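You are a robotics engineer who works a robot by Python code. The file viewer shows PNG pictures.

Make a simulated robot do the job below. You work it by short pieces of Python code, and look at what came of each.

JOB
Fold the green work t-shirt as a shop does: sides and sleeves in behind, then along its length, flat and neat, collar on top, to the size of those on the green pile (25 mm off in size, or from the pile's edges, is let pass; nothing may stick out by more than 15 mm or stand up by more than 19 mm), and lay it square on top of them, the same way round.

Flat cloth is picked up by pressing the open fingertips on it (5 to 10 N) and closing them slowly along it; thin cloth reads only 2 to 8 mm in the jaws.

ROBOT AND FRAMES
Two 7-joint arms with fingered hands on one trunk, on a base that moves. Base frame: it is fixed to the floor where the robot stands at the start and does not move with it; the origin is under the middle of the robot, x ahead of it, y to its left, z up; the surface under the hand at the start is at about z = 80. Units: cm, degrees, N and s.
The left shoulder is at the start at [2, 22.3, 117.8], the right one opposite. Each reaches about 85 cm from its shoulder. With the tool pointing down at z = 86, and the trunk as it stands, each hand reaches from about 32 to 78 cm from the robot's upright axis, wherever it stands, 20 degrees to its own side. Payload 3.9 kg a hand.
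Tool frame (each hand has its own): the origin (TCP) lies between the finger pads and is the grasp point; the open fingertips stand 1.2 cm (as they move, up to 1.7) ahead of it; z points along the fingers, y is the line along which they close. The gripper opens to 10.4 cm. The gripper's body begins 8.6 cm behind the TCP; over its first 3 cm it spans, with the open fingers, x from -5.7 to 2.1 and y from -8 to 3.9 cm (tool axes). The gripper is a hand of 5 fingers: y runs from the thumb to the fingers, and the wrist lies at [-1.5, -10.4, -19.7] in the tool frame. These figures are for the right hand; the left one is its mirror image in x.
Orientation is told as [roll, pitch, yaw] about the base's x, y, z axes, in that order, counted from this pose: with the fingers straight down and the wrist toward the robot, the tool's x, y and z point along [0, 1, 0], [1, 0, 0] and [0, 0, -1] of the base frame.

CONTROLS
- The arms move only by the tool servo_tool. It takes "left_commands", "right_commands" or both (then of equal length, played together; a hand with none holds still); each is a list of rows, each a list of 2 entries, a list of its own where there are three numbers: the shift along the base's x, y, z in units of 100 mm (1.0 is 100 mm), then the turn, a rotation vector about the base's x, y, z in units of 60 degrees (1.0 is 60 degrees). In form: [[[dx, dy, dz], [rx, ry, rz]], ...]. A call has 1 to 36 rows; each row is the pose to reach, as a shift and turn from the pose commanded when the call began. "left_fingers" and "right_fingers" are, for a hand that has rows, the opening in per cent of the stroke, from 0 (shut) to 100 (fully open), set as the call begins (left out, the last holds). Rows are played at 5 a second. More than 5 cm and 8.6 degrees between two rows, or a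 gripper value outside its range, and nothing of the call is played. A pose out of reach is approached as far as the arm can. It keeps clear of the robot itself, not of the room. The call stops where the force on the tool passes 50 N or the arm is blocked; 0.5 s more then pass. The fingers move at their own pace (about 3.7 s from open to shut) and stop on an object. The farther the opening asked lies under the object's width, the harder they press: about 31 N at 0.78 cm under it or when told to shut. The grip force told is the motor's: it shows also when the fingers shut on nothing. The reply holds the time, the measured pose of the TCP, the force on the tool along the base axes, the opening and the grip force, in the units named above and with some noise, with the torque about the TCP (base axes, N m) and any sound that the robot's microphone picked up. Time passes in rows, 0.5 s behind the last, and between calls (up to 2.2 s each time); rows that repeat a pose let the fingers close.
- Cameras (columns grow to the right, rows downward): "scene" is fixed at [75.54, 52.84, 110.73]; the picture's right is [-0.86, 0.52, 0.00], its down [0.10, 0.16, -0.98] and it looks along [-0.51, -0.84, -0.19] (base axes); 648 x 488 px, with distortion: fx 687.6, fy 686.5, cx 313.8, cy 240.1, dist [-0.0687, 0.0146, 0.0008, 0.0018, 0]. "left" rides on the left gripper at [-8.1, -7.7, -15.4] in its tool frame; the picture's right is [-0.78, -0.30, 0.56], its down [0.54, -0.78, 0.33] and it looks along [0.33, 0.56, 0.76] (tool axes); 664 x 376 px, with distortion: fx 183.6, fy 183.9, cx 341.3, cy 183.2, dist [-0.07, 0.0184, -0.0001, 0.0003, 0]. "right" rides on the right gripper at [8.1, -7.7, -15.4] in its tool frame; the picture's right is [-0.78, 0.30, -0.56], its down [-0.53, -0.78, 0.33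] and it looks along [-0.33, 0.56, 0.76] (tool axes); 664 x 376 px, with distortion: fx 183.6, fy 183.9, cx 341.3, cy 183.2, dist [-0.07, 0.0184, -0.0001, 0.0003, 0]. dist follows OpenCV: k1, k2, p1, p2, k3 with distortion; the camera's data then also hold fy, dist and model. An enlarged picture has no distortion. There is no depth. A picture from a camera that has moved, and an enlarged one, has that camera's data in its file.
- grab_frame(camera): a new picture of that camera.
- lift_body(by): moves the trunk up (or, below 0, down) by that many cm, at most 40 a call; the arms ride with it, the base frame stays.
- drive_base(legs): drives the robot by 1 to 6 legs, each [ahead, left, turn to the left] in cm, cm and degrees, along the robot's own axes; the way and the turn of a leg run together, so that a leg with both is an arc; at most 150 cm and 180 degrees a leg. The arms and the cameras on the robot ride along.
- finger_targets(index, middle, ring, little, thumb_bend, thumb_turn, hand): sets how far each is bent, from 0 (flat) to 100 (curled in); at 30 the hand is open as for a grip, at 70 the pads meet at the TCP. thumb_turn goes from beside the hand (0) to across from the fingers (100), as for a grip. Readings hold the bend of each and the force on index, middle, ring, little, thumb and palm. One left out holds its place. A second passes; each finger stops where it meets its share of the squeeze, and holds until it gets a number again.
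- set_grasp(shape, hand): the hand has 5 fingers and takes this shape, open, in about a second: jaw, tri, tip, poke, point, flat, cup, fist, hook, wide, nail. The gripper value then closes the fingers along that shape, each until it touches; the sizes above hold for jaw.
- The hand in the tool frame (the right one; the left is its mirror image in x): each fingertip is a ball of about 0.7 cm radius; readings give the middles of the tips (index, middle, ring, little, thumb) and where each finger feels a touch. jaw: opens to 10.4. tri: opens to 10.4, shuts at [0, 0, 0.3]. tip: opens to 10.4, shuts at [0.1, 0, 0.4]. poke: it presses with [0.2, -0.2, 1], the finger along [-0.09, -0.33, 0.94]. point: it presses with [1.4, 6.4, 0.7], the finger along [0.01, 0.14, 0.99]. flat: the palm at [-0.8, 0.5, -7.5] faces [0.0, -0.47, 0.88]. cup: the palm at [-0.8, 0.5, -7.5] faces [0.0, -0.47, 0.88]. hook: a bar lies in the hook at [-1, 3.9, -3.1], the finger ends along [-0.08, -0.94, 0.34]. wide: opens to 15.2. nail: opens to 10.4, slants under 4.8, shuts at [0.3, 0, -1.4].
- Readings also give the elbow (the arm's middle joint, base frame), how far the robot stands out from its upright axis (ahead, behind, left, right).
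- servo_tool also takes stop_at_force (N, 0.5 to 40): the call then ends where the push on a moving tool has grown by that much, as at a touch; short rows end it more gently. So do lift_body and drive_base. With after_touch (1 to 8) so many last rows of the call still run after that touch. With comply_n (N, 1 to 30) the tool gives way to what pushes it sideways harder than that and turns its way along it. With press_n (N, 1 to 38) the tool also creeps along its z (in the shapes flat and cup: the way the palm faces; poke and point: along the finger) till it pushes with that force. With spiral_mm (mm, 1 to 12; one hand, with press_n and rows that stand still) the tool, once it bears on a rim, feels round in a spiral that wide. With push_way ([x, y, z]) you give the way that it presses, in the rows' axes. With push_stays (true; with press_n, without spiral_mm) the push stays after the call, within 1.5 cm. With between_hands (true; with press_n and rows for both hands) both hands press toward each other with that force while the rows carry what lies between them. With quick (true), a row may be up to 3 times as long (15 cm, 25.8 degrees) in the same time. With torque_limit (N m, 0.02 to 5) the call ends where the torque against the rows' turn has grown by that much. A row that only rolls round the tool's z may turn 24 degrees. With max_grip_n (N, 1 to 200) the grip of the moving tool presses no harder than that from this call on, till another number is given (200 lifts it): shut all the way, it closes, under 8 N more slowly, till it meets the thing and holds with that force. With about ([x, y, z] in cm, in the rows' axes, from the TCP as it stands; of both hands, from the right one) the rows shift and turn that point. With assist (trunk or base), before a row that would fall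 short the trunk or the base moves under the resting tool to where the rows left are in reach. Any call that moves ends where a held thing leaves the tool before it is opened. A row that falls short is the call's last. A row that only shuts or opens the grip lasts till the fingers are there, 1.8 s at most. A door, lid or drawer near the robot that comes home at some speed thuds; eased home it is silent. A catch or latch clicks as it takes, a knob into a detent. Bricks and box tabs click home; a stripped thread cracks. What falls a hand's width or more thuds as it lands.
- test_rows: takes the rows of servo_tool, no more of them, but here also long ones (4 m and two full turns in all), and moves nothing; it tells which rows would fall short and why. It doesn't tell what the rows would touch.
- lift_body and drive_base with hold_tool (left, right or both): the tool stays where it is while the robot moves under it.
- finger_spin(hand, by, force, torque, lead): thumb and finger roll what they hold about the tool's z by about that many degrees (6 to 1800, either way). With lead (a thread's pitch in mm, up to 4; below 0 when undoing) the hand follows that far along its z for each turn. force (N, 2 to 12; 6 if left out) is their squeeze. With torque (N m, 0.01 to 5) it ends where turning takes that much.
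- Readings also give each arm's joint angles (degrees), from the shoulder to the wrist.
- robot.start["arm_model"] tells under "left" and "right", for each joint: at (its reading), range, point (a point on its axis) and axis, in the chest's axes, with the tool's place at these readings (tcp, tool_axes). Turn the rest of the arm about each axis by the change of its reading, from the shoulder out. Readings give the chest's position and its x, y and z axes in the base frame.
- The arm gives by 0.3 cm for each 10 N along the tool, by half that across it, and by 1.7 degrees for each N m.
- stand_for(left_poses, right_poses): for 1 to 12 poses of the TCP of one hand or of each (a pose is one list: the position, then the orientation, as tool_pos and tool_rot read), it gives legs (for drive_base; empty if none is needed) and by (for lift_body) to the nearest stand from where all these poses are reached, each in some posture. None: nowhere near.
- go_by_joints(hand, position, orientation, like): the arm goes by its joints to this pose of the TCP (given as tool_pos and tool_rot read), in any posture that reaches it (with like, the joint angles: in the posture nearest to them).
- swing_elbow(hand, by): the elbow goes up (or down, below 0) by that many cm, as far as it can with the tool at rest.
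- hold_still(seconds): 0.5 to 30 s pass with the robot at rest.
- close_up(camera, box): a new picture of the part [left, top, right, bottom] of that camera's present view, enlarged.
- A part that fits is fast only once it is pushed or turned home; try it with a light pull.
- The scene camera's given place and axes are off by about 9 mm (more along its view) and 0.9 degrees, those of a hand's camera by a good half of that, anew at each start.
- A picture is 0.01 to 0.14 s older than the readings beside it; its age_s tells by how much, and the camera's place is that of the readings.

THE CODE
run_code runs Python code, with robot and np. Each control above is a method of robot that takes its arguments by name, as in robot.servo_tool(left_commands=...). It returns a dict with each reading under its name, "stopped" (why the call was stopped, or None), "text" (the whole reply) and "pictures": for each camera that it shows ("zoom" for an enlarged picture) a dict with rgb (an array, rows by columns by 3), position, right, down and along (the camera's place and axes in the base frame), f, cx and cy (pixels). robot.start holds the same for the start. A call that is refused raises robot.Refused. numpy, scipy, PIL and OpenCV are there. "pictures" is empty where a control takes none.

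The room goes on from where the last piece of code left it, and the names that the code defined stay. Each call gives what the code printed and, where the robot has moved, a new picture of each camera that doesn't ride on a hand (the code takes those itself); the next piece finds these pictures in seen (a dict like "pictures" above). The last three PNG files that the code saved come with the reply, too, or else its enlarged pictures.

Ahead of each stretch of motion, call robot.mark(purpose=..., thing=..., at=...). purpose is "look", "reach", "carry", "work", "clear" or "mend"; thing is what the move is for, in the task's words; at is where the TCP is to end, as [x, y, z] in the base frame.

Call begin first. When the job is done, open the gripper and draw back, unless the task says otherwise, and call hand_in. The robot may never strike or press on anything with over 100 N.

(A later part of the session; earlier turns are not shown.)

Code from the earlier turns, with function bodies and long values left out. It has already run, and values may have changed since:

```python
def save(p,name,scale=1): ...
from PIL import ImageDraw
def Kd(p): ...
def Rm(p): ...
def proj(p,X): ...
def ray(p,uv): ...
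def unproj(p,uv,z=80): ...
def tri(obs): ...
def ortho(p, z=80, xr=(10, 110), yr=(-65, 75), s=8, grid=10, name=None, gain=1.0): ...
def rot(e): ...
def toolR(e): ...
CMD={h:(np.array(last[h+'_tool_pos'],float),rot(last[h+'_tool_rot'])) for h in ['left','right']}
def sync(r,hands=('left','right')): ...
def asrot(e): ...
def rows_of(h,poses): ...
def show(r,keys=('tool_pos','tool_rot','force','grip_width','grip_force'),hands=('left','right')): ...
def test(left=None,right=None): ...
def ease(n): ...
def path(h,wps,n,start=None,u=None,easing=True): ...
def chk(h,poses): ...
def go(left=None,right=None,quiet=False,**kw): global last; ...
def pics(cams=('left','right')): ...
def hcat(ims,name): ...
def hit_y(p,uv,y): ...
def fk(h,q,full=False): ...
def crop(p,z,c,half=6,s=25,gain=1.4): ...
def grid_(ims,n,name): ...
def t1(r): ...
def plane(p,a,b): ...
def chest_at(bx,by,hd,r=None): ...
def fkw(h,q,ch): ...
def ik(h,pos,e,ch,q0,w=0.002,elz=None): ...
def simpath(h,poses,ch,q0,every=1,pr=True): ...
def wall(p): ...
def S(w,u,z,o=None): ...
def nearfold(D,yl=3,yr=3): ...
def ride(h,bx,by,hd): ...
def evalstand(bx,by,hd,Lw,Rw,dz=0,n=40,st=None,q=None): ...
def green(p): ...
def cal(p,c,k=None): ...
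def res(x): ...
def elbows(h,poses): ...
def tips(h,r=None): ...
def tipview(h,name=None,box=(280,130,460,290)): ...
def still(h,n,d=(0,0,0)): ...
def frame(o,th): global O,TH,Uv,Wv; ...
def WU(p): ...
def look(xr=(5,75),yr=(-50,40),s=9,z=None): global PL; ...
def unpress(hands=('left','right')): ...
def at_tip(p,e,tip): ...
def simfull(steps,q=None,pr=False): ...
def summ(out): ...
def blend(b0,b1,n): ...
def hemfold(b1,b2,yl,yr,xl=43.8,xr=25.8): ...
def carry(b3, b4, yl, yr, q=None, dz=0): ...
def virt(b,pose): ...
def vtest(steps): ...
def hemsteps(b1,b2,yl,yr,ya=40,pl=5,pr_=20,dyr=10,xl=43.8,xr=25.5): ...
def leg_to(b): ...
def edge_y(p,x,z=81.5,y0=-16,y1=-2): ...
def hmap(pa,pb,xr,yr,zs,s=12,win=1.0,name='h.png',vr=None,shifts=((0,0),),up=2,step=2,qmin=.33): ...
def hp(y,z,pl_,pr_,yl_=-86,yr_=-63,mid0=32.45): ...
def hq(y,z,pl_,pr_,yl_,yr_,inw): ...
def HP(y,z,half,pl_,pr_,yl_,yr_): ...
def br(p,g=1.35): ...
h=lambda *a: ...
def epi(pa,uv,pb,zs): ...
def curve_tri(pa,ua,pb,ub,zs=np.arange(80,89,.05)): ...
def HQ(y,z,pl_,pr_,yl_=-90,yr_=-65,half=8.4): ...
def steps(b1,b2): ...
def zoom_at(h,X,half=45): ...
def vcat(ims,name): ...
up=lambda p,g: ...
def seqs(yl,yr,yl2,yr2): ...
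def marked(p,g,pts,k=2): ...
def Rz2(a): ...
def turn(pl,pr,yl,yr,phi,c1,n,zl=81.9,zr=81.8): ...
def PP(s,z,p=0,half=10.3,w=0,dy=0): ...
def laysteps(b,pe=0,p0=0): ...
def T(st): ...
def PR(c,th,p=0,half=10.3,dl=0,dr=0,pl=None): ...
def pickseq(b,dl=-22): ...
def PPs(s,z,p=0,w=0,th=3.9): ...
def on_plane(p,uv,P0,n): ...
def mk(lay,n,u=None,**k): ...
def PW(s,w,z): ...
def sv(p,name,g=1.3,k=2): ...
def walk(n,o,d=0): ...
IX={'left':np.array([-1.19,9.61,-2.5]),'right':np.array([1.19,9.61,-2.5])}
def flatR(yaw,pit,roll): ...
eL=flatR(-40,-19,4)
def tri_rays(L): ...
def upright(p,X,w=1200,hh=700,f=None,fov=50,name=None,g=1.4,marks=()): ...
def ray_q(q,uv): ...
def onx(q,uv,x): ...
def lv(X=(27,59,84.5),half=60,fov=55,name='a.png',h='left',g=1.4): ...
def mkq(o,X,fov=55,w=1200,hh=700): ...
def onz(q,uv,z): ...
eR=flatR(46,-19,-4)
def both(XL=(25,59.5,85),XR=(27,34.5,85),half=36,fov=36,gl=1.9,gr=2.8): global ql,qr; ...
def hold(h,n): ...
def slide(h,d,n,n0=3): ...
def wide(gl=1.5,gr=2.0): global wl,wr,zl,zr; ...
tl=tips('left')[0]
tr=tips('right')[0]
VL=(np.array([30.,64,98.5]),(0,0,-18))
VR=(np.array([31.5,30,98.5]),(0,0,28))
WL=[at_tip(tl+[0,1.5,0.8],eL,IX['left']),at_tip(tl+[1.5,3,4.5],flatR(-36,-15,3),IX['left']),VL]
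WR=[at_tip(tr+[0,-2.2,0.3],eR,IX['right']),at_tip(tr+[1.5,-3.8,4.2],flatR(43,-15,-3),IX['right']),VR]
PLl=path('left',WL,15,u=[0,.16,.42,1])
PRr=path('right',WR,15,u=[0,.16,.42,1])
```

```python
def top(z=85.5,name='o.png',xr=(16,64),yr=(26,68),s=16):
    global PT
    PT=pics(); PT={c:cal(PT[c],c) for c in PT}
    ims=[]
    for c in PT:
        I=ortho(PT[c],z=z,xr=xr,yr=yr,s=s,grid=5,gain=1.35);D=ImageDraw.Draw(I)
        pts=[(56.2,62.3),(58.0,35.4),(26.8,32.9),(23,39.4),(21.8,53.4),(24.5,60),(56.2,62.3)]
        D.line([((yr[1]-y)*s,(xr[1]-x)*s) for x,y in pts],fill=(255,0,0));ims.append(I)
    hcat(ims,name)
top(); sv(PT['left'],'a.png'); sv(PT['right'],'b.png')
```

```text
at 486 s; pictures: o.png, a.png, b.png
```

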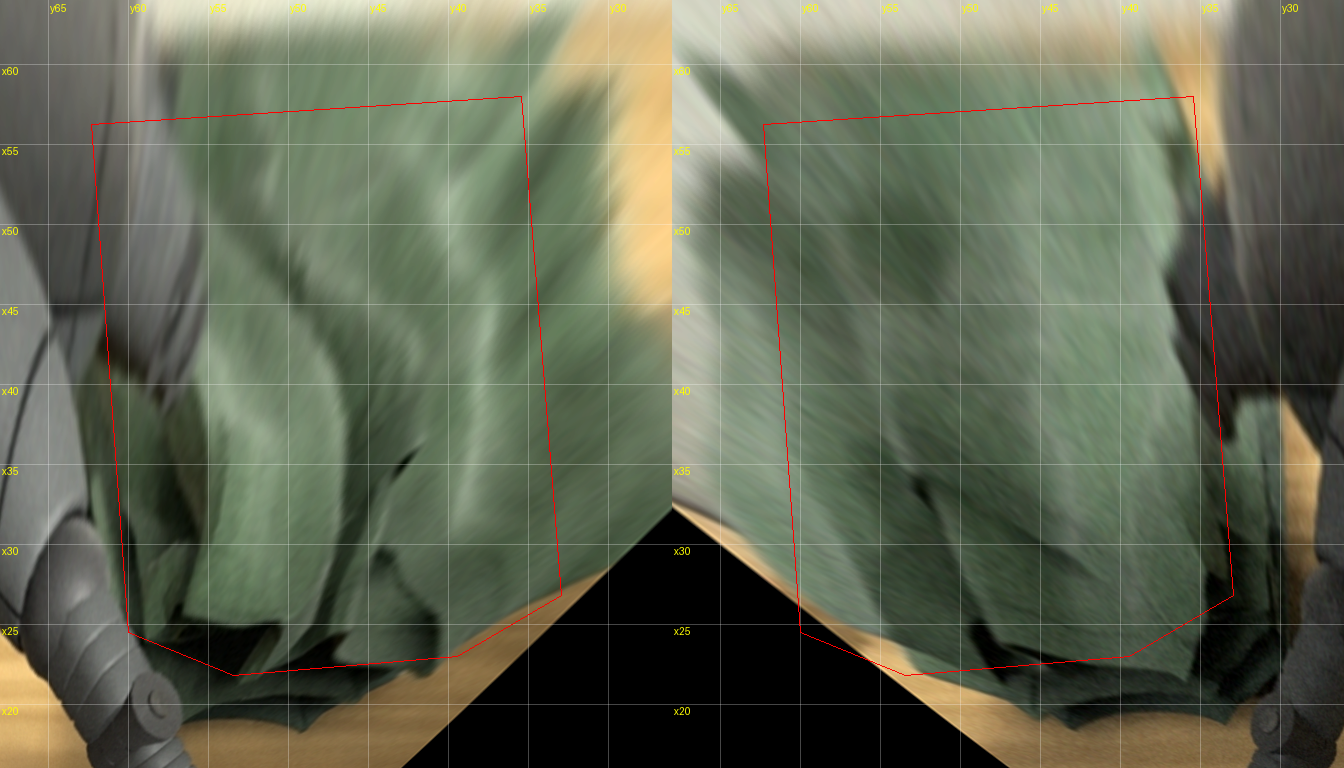

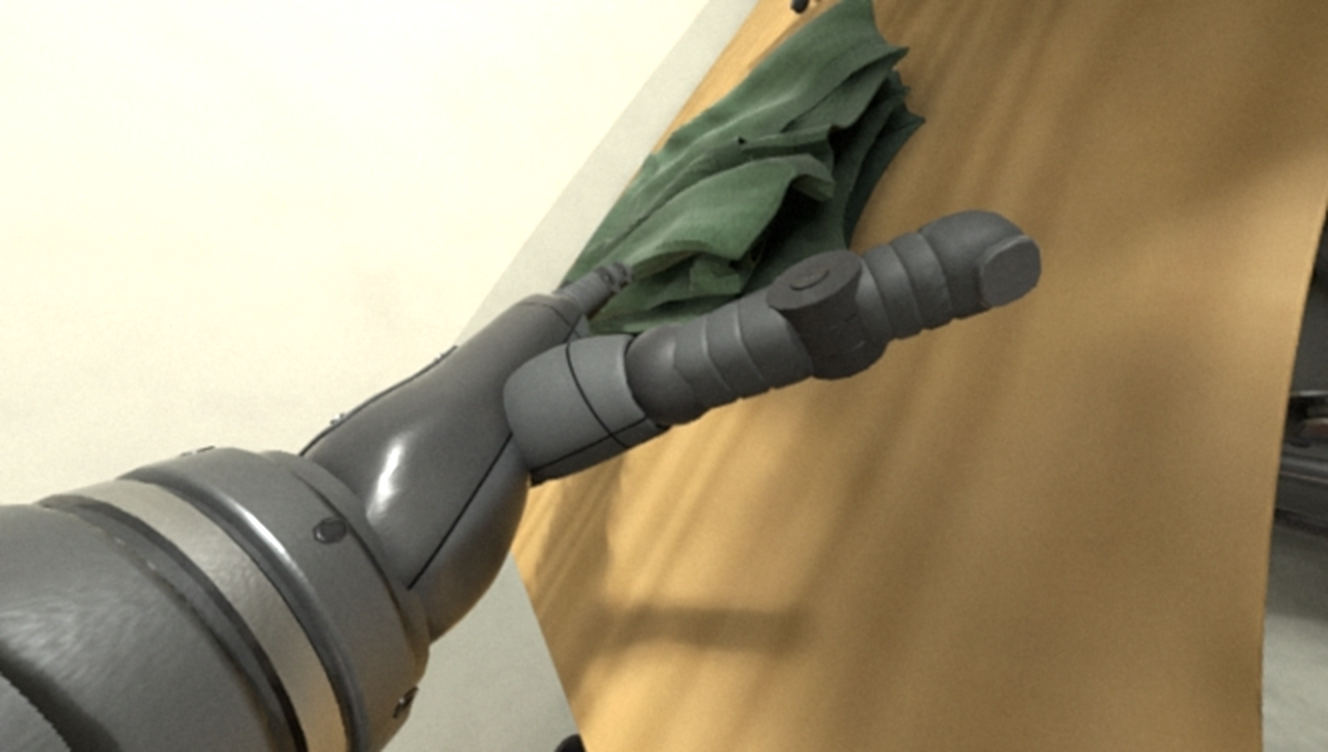

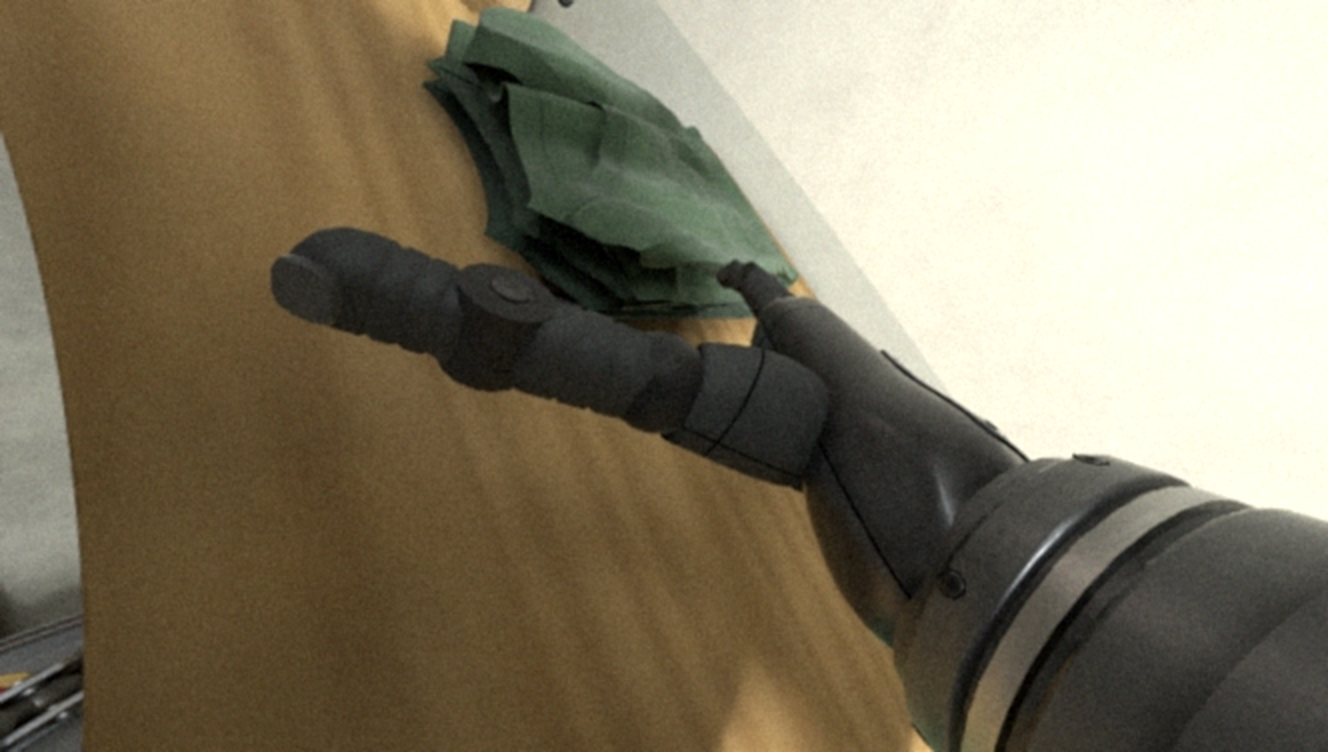

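```python
wide()
robot.mark(purpose='mend',thing='green work t-shirt',at=VL[0].tolist())
PLl=path('left',[VL],10);PRr=path('right',[VR],10)
r=go(left=PLl,right=PRr)
r=robot.set_grasp(shape='flat',hand='left'); r=robot.set_grasp(shape='flat',hand='right'); last=r
print(r['left_fingertips'][4],r['right_fingertips'][4])
top()
```

```text
t 489.5 stopped None
  left {'tool_pos': [29.98, 64.03, 98.46], 'tool_rot': [0.1, 0.2, -17.9], 'force': [-0.3, -0.1, -0.6], 'grip_width': 16.89, 'grip_force': 0.2}
  right {'tool_pos': [31.5, 30.02, 98.41], 'tool_rot': [0.1, 0.0, 28.3], 'force': [0.2, -0.6, 0.4], 'grip_width': 16.83, 'grip_force': 0.1}
[-4.09, 5.67, -4.75] [4.69, 5.37, -4.72]
at 491 s; pictures: scene, a.png, b.png, o.png
```

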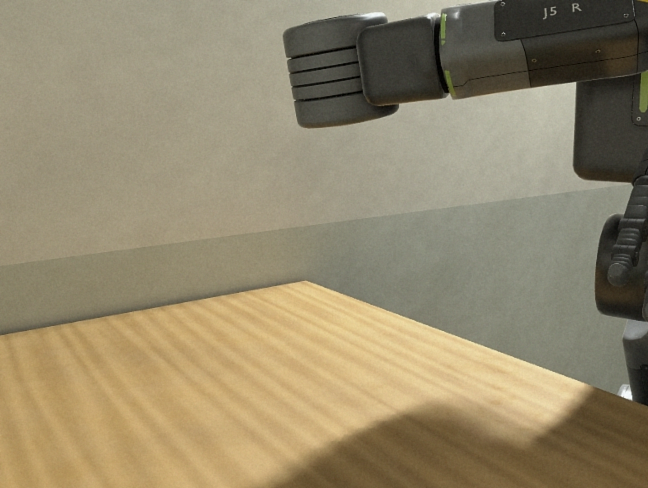

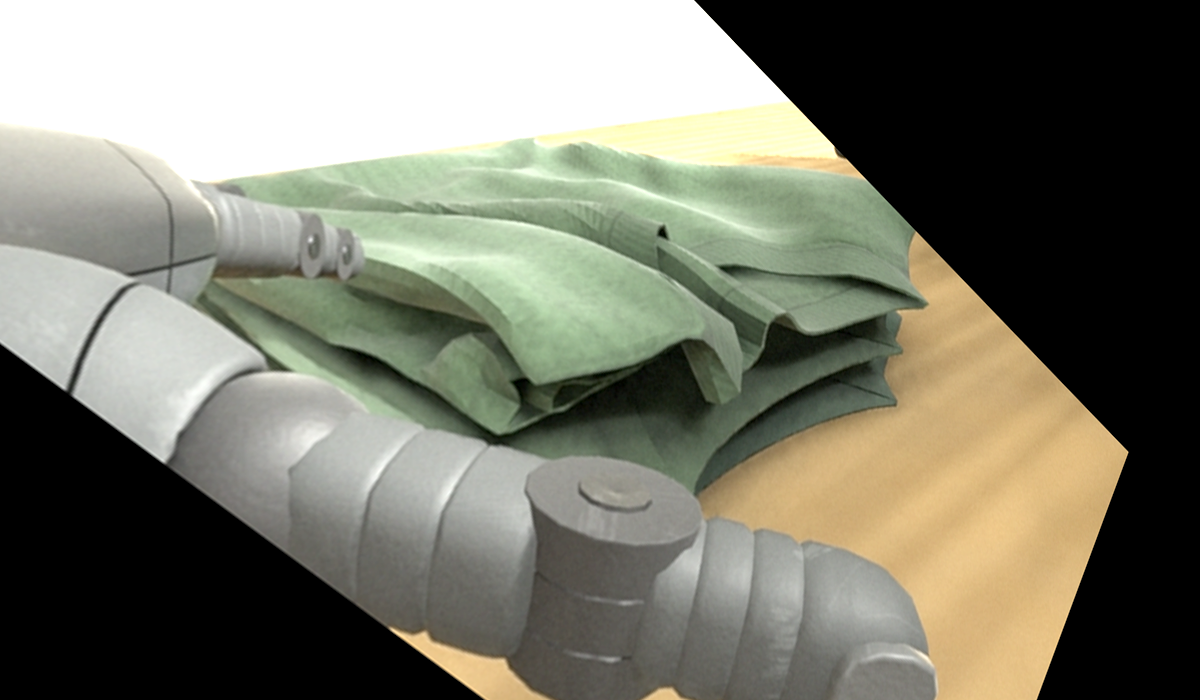

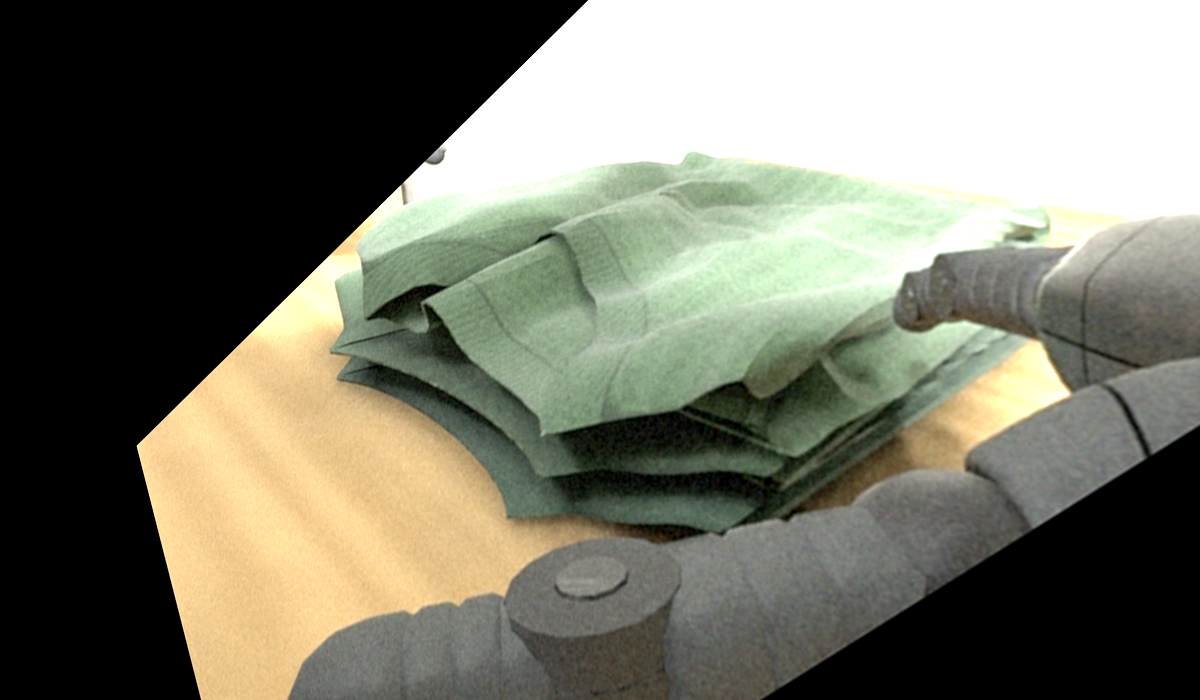

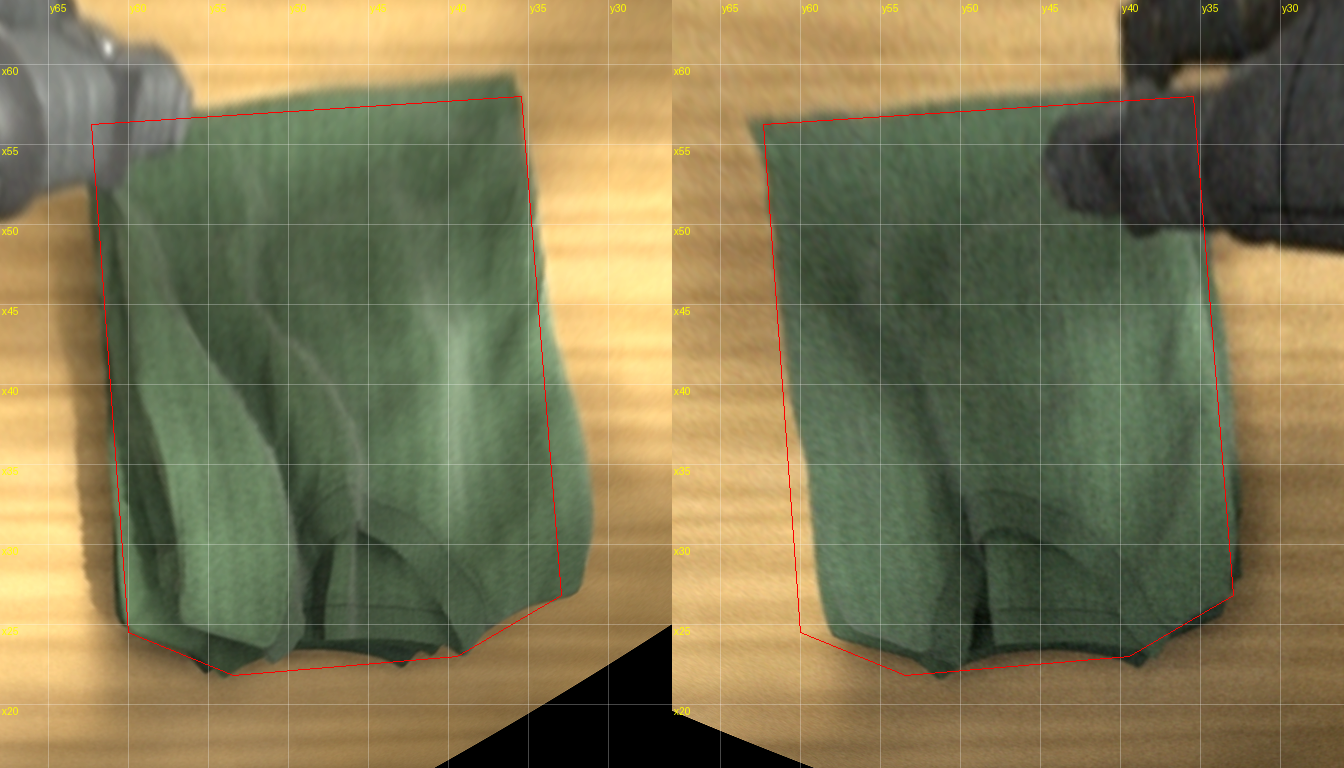

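```python
eL2=flatR(-30,-14,4); eR2=flatR(34,-14,-4)
WL=[at_tip((32.5,54.2,90.5),flatR(-28,-12,3),IX['left']),at_tip((32,53.8,86.9),eL2,IX['left'])]
WR=[at_tip((32,37,90.5),flatR(33,-12,-3),IX['right']),at_tip((31.5,37.3,86.9),eR2,IX['right'])]
PLl=path('left',WL,14,u=[0,.68,1]);PRr=path('right',WR,14,u=[0,.68,1])
print(test(left=PLl,right=PRr)['text'][:60])
robot.mark(purpose='mend',thing='green work t-shirt',at=(WL[-1][0]+[0,3.8,-1]).round(1).tolist())
r=go(left=PLl,right=PRr)
assert not r['stopped']
r=go(left=slide('left',(-0.3,3.8,0),10,n0=4),right=hold('right',14),press_n=3,push_way=[0,0,-1])
print(tips('right').round(1),tips('left').round(1))
wide()
```

```text
every row is in reach
left fingertips at the last pose, as n
t 495.2 stopped None
  left {'tool_pos': [25.16, 59.44, 82.23], 'tool_rot': [3.9, -14.0, -30.7], 'force': [-0.4, -0.1, -0.2], 'grip_width': 0.0, 'grip_force': 0.1}
  right {'tool_pos': [25.08, 31.15, 82.19], 'tool_rot': [-4.1, -14.1, 35.0], 'force': [0.3, -0.7, 0.8], 'grip_width': 9.6, 'grip_force': 0.0}
t 498.7 stopped None
  left {'tool_pos': [24.91, 63.22, 80.6], 'tool_rot': [3.9, -14.0, -30.7], 'force': [0.1, -0.4, 0.6], 'grip_width': 0.0, 'grip_force': 0.1}
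  right {'tool_pos': [25.1, 31.11, 81.23], 'tool_rot': [-4.2, -14.2, 35.0], 'force': [0.1, -0.8, 1.4], 'grip_width': 9.6, 'grip_force': 0.1}
[[31.5 37.2 85.8]
 [33.7 36.  85.9]
 [34.2 33.5 86.2]
 [33.3 30.5 87.1]
 [26.3 37.2 86.9]] [[31.9 57.5 85.4]
 [33.7 59.  85. ]
 [34.  61.3 85.4]
 [32.9 64.4 86. ]
 [26.5 57.2 86.3]]
at 499 s; pictures: scene, a.png, b.png
```

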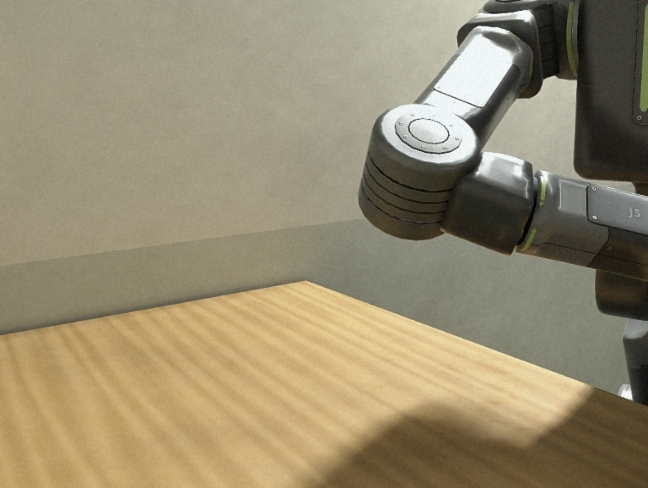

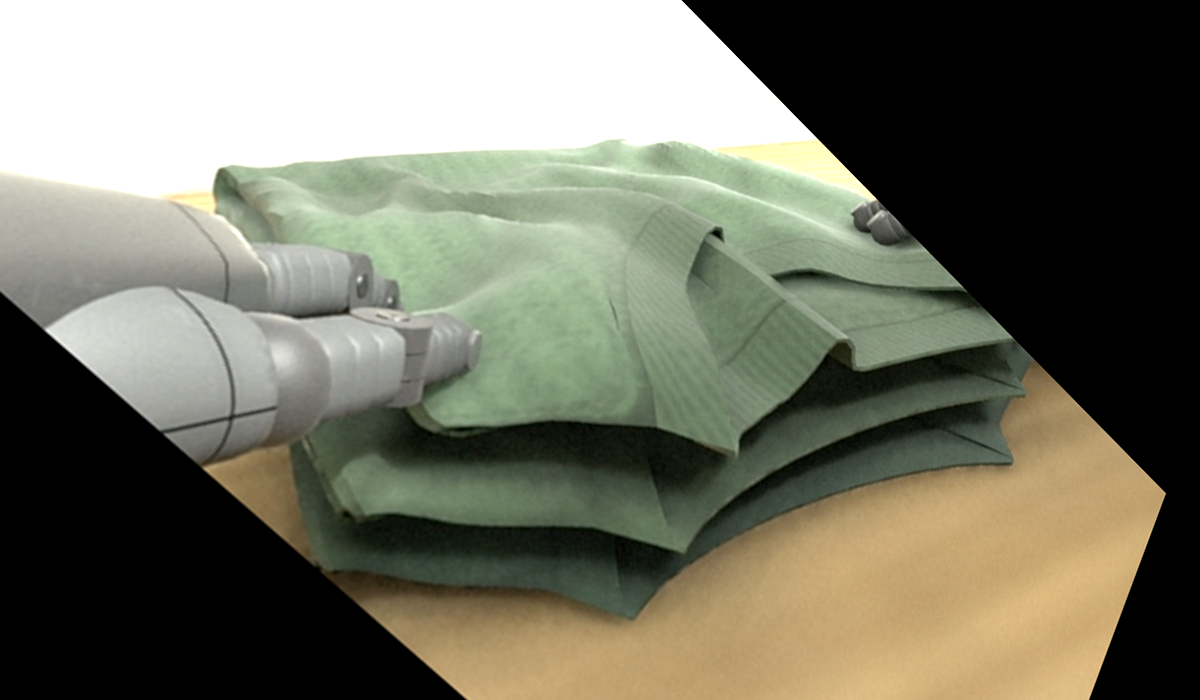

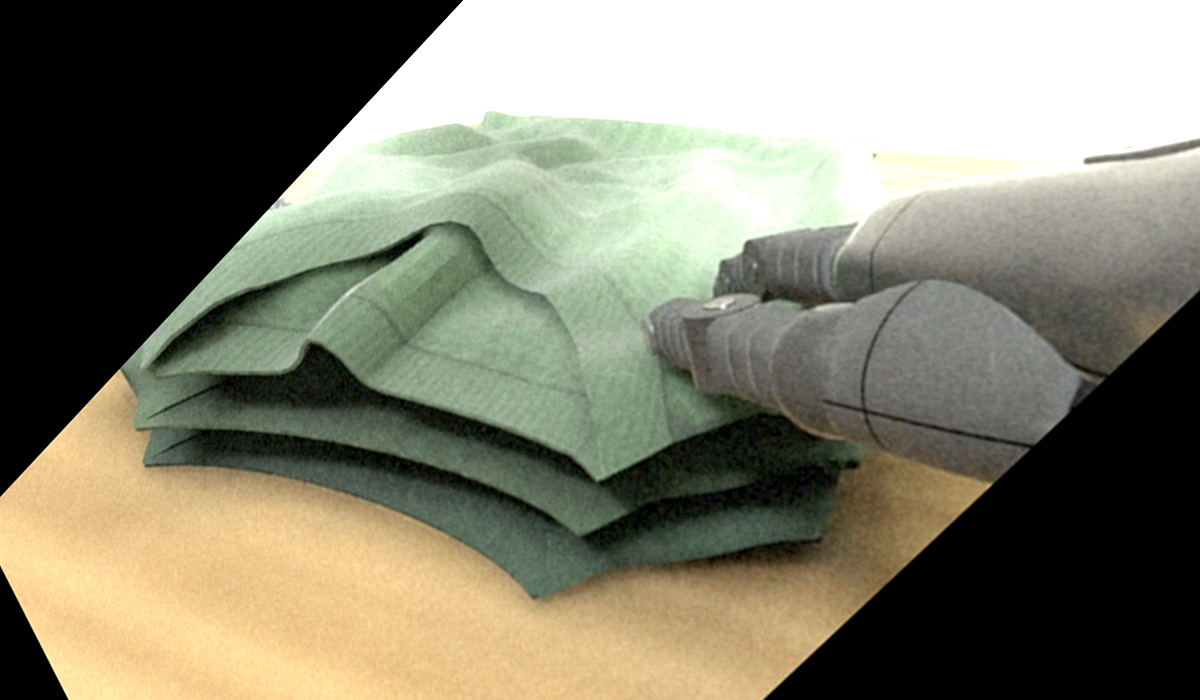

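```python
for nm,uv,zs in [('upper corner',(435,430),(84.5,85,85.3)),('my tip',(735,455),(84,84.3)),('pile tip',(686,553),(82,)),('pile corner',(355,518),(82,82.3)),('low tip',(632,618),(80.1,))]:
    print(nm,[onz(wl,uv,z).tolist() for z in zs])
for nm,uv,zs in [('my tip',(600,482),(83.8,84)),('pile tip',(582,536),(82,)),('low tip',(538,598),(80.1,))]:
    print(nm,[onz(wr,uv,z).tolist() for z in zs])
print(tri_rays([(wl['position'],ray_q(wl,(735,455))),(wr['position'],ray_q(wr,(145,368)))]))
print(tri_rays([(wl['position'],ray_q(wl,(845,342))),(wr['position'],ray_q(wr,(312,340)))]))
print(tri_rays([(wl['position'],ray_q(wl,(716,228))),(wr['position'],ray_q(wr,(445,222)))]))
print(last['left_bend'],last['left_finger forces'],last['left_fingertips'])
both(XL=(26,58.5,85),XR=(27,35,85),half=45,fov=44,gl=1.6,gr=2.4)
```

```text
upper corner [[25.5, 58.1, 84.5], [24.6, 58.2, 85.0], [24.1, 58.4, 85.3]]
my tip [[22.1, 51.9, 84.0], [21.7, 52.2, 84.3]]
pile tip [[21.7, 53.4, 82.0]]
pile corner [[26.5, 60.0, 82.0], [26.1, 60.1, 82.3]]
low tip [[22.2, 54.5, 80.1]]
my tip [[23.0, 38.1, 83.8], [22.7, 38.0, 84.0]]
pile tip [[23.0, 38.6, 82.0]]
low tip [[22.4, 39.6, 80.1]]
(array([21.78, 52.18, 84.21]), [0.04, 0.04])
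(array([23.63, 47.28, 85.35]), [0.07, 0.07])
(array([29.93, 47.2 , 87.1 ]), [0.08, 0.08])
[0.0, 0.0, 0.0, 2.0, 70.0, 0.0] [0.1, 0.0, 0.0, 0.1, 0.0, 0.0] [[-1.21, 9.84, -2.62], [1.02, 10.47, -1.86], [3.13, 9.71, -2.31], [5.34, 7.37, -3.35], [-4.09, 5.67, -4.75]]
at 499 s; pictures: a.png, b.png
```

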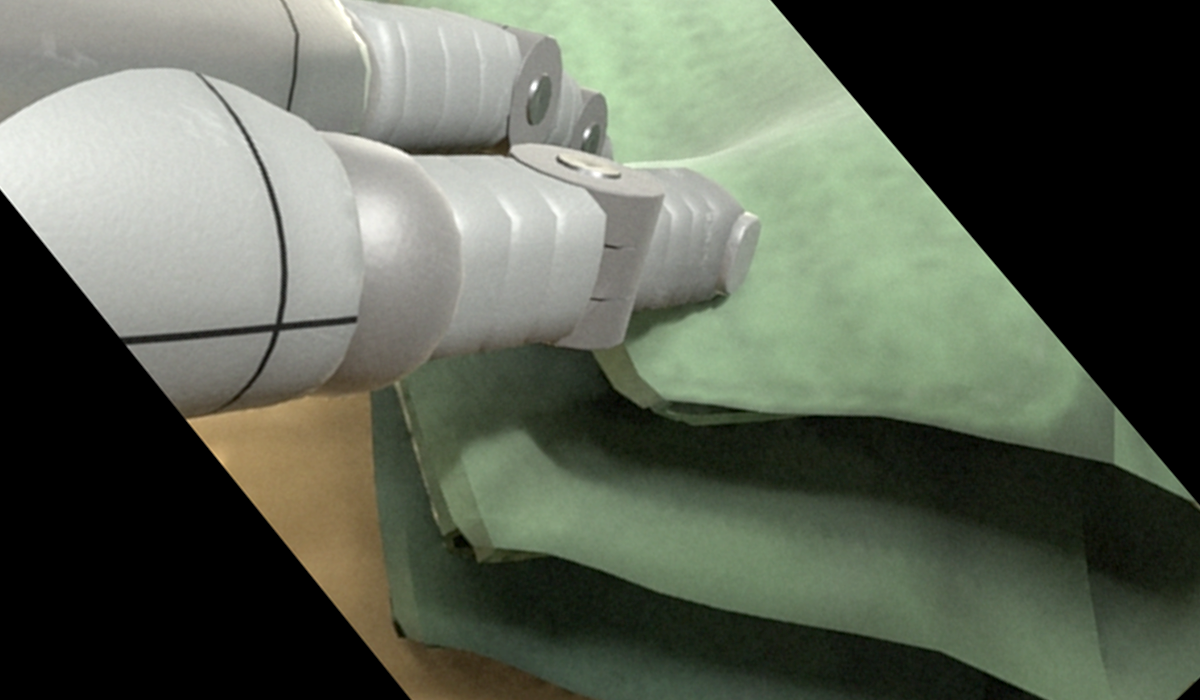

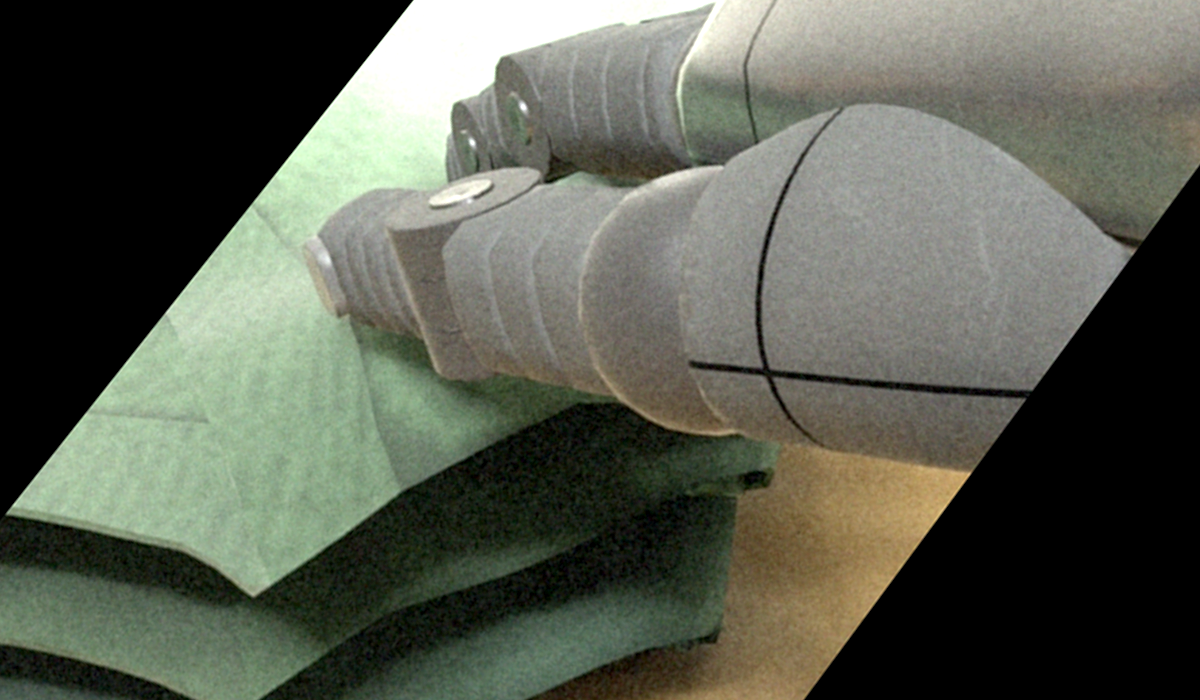

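```python
robot.mark(purpose='mend',thing='green work t-shirt',at=(CMD['left'][0]+[-0.2,2.2,0]).round(1).tolist())
r=go(left=slide('left',(-0.25,2.2,0),8,n0=4),right=hold('right',12),press_n=3.5,push_way=[0,0,-1])
print(tips('right').round(1),tips('left').round(1))
wide()
```

```text
t 502.0 stopped None
  left {'tool_pos': [24.71, 65.43, 79.81], 'tool_rot': [3.9, -14.0, -30.8], 'force': [-0.5, -0.9, 0.0], 'grip_width': 0.0, 'grip_force': 0.1}
  right {'tool_pos': [25.11, 31.09, 80.82], 'tool_rot': [-4.1, -14.4, 35.0], 'force': [0.3, -0.9, 2.6], 'grip_width': 9.6, 'grip_force': 0.0}
[[31.5 37.2 85.4]
 [33.7 35.9 85.5]
 [34.2 33.5 85.8]
 [33.3 30.5 86.7]
 [26.3 37.1 86.5]] [[31.6 59.7 84.6]
 [33.6 61.2 84.3]
 [33.8 63.5 84.6]
 [32.7 66.7 85.1]
 [26.3 59.4 85.5]]
at 502 s; pictures: scene, a.png, b.png
```

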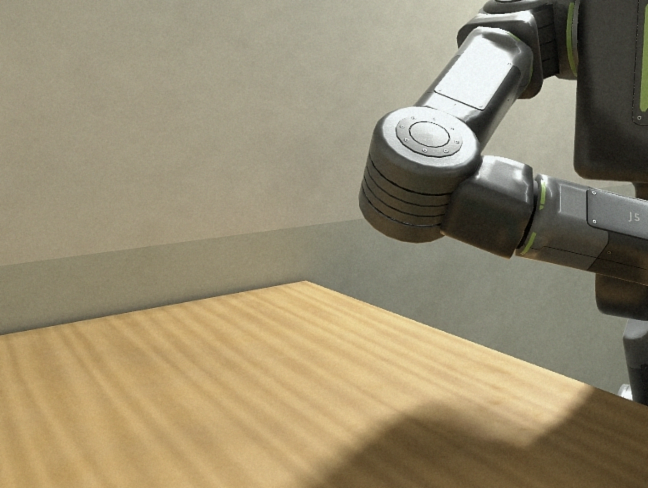

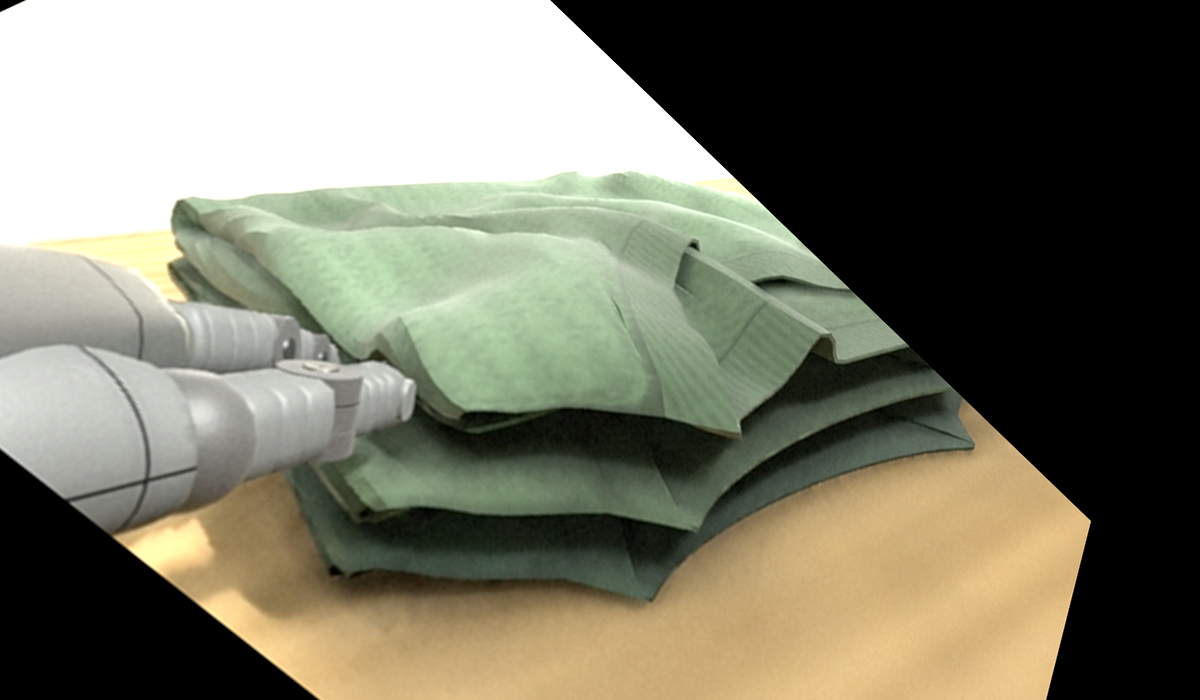

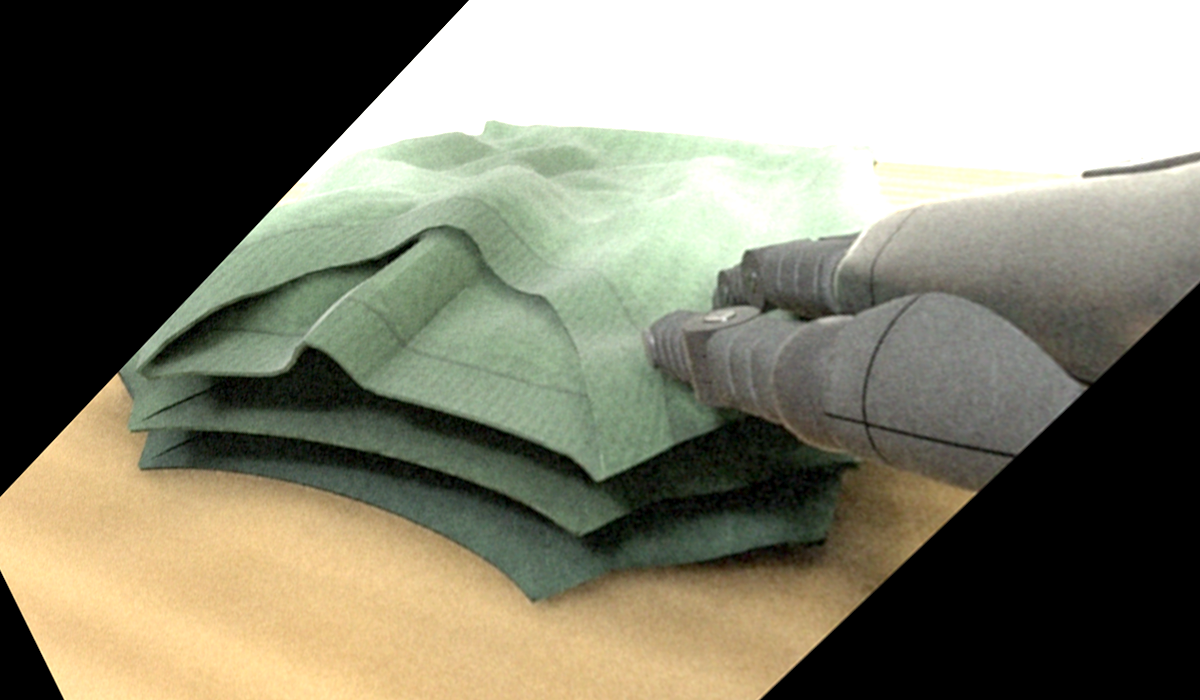

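```python
WL=[at_tip(p,eL2,IX['left']) for p in [(31.6,59.9,86.6),(31.3,57.8,88.6),(30.8,54.2,88.3),(30.7,53.6,85.9)]]
robot.mark(purpose='mend',thing='green work t-shirt',at=(WL[-1][0]+[0,2.1,-.5]).round(1).tolist())
r=go(left=path('left',WL,13))
r=go(left=hold('left',6),press_n=4,push_way=[0,0,-1])
print(tips('left').round(1))
```

```text
t 505.1 stopped None
  left {'tool_pos': [23.86, 59.29, 81.27], 'tool_rot': [4.4, -14.2, -31.3], 'force': [-0.2, 0.1, 1.0], 'grip_width': 0.0, 'grip_force': 0.1}
  right {'tool_pos': [25.08, 31.11, 80.89], 'tool_rot': [-4.1, -14.6, 35.0], 'force': [0.5, -0.2, 3.8], 'grip_width': 0.0, 'grip_force': 0.1}
t 507.0 stopped None
  left {'tool_pos': [23.89, 59.3, 80.91], 'tool_rot': [4.4, -14.4, -31.3], 'force': [-0.3, -0.2, 2.2], 'grip_width': 0.0, 'grip_force': 0.0}
  right {'tool_pos': [25.08, 31.09, 80.85], 'tool_rot': [-4.1, -14.5, 35.0], 'force': [0.8, -0.3, 2.8], 'grip_width': 0.0, 'grip_force': 0.0}
[[30.7 53.5 85.6]
 [32.6 55.  85.6]
 [32.9 57.3 86. ]
 [31.8 60.5 86.3]
 [25.3 53.2 86.6]]
at 507 s; pictures: scene
```

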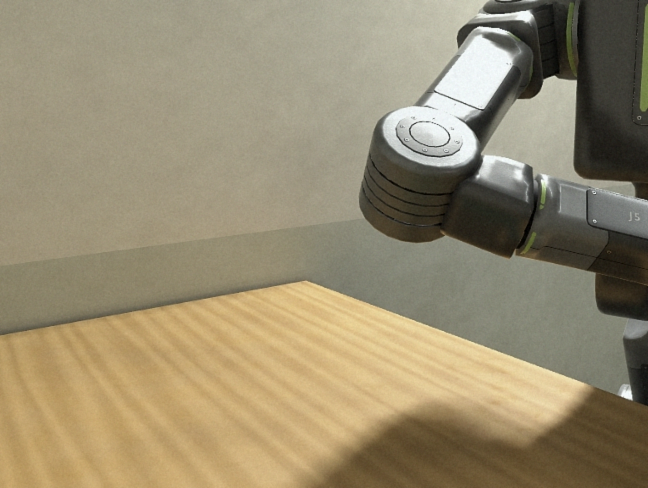

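```python
r=go(left=slide('left',(-0.25,2.4,0),8,n0=1),press_n=4,push_way=[0,0,-1])
print(tips('left').round(1))
wide()
```

```text
t 509.3 stopped None
  left {'tool_pos': [23.64, 61.52, 80.6], 'tool_rot': [4.4, -14.6, -31.7], 'force': [-0.1, -2.2, 3.4], 'grip_width': 9.6, 'grip_force': 0.0}
  right {'tool_pos': [25.05, 31.06, 80.85], 'tool_rot': [-4.2, -14.5, 35.0], 'force': [0.5, -0.6, 2.7], 'grip_width': 0.0, 'grip_force': 0.1}
[[30.3 55.8 85.3]
 [32.3 57.2 85.3]
 [32.6 59.5 85.7]
 [31.7 62.7 86. ]
 [25.  55.4 86.3]]
at 510 s; pictures: scene, a.png, b.png
```

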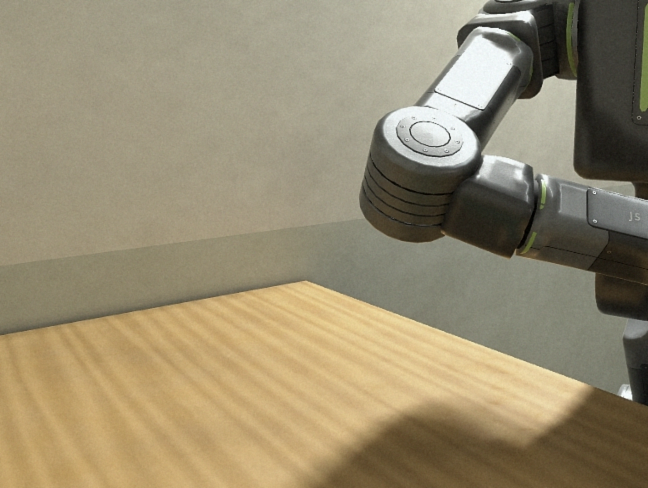

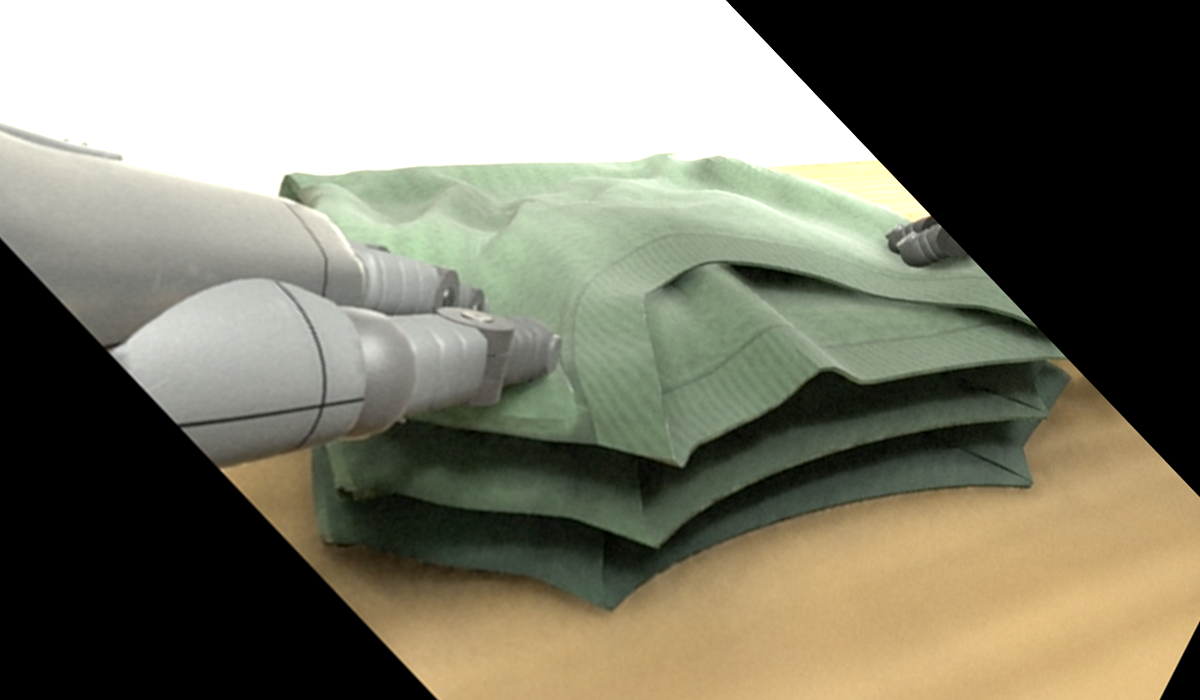

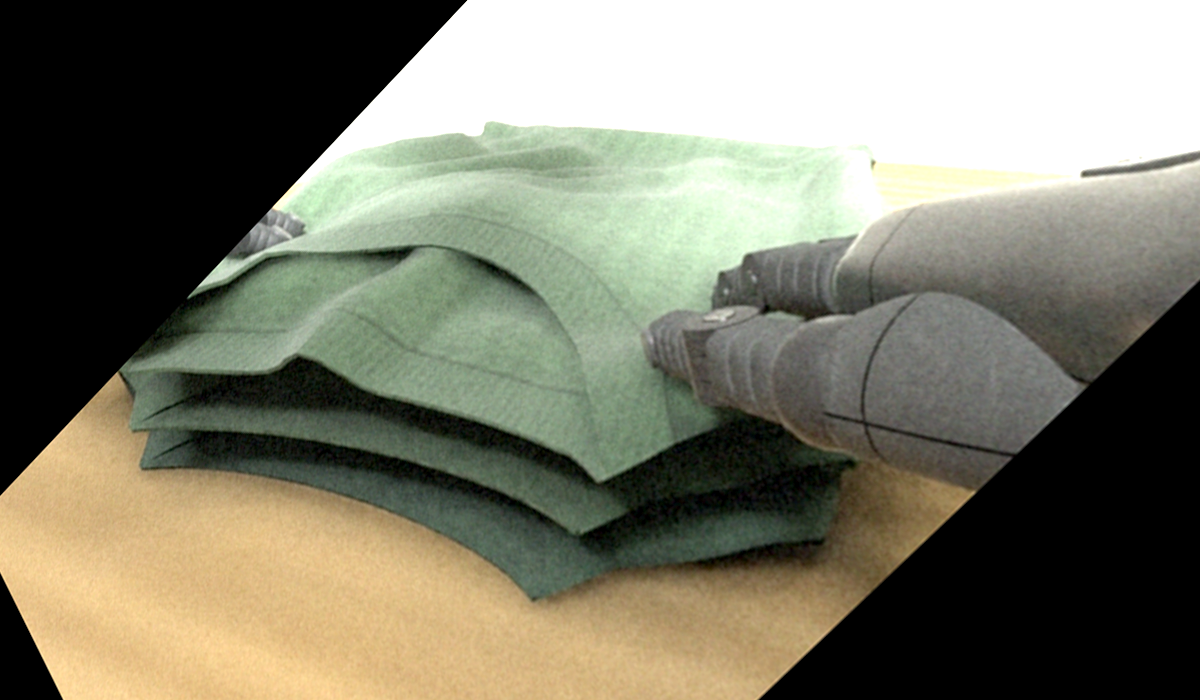

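```python
def st(a,b): return tri_rays([(wl['position'],ray_q(wl,a)),(wr['position'],ray_q(wr,b))])
print('tip',st((683,466),(130,371)),'band ridge',st((828,368),(298,356)),'neck',st((715,264),(418,246)),'piletip',st((657,547),(131,430)))
print(onz(wl,(405,420),85),onz(wl,(352,500),82.1))
both(XL=(26,57.5,85),XR=(27,45,85),half=45,fov=44,gl=1.6,gr=2.0)
```

```text
tip (array([21.82, 52.9 , 83.99]), [0.07, 0.07]) band ridge (array([23.51, 47.73, 84.9 ]), [0.14, 0.14]) neck (array([29.4 , 48.02, 86.38]), [0.08, 0.08]) piletip (array([21.7 , 53.52, 81.93]), [0.12, 0.12])
[24.5 58.7 85. ] [26.2 60.2 82.1]
at 510 s; pictures: a.png, b.png
```

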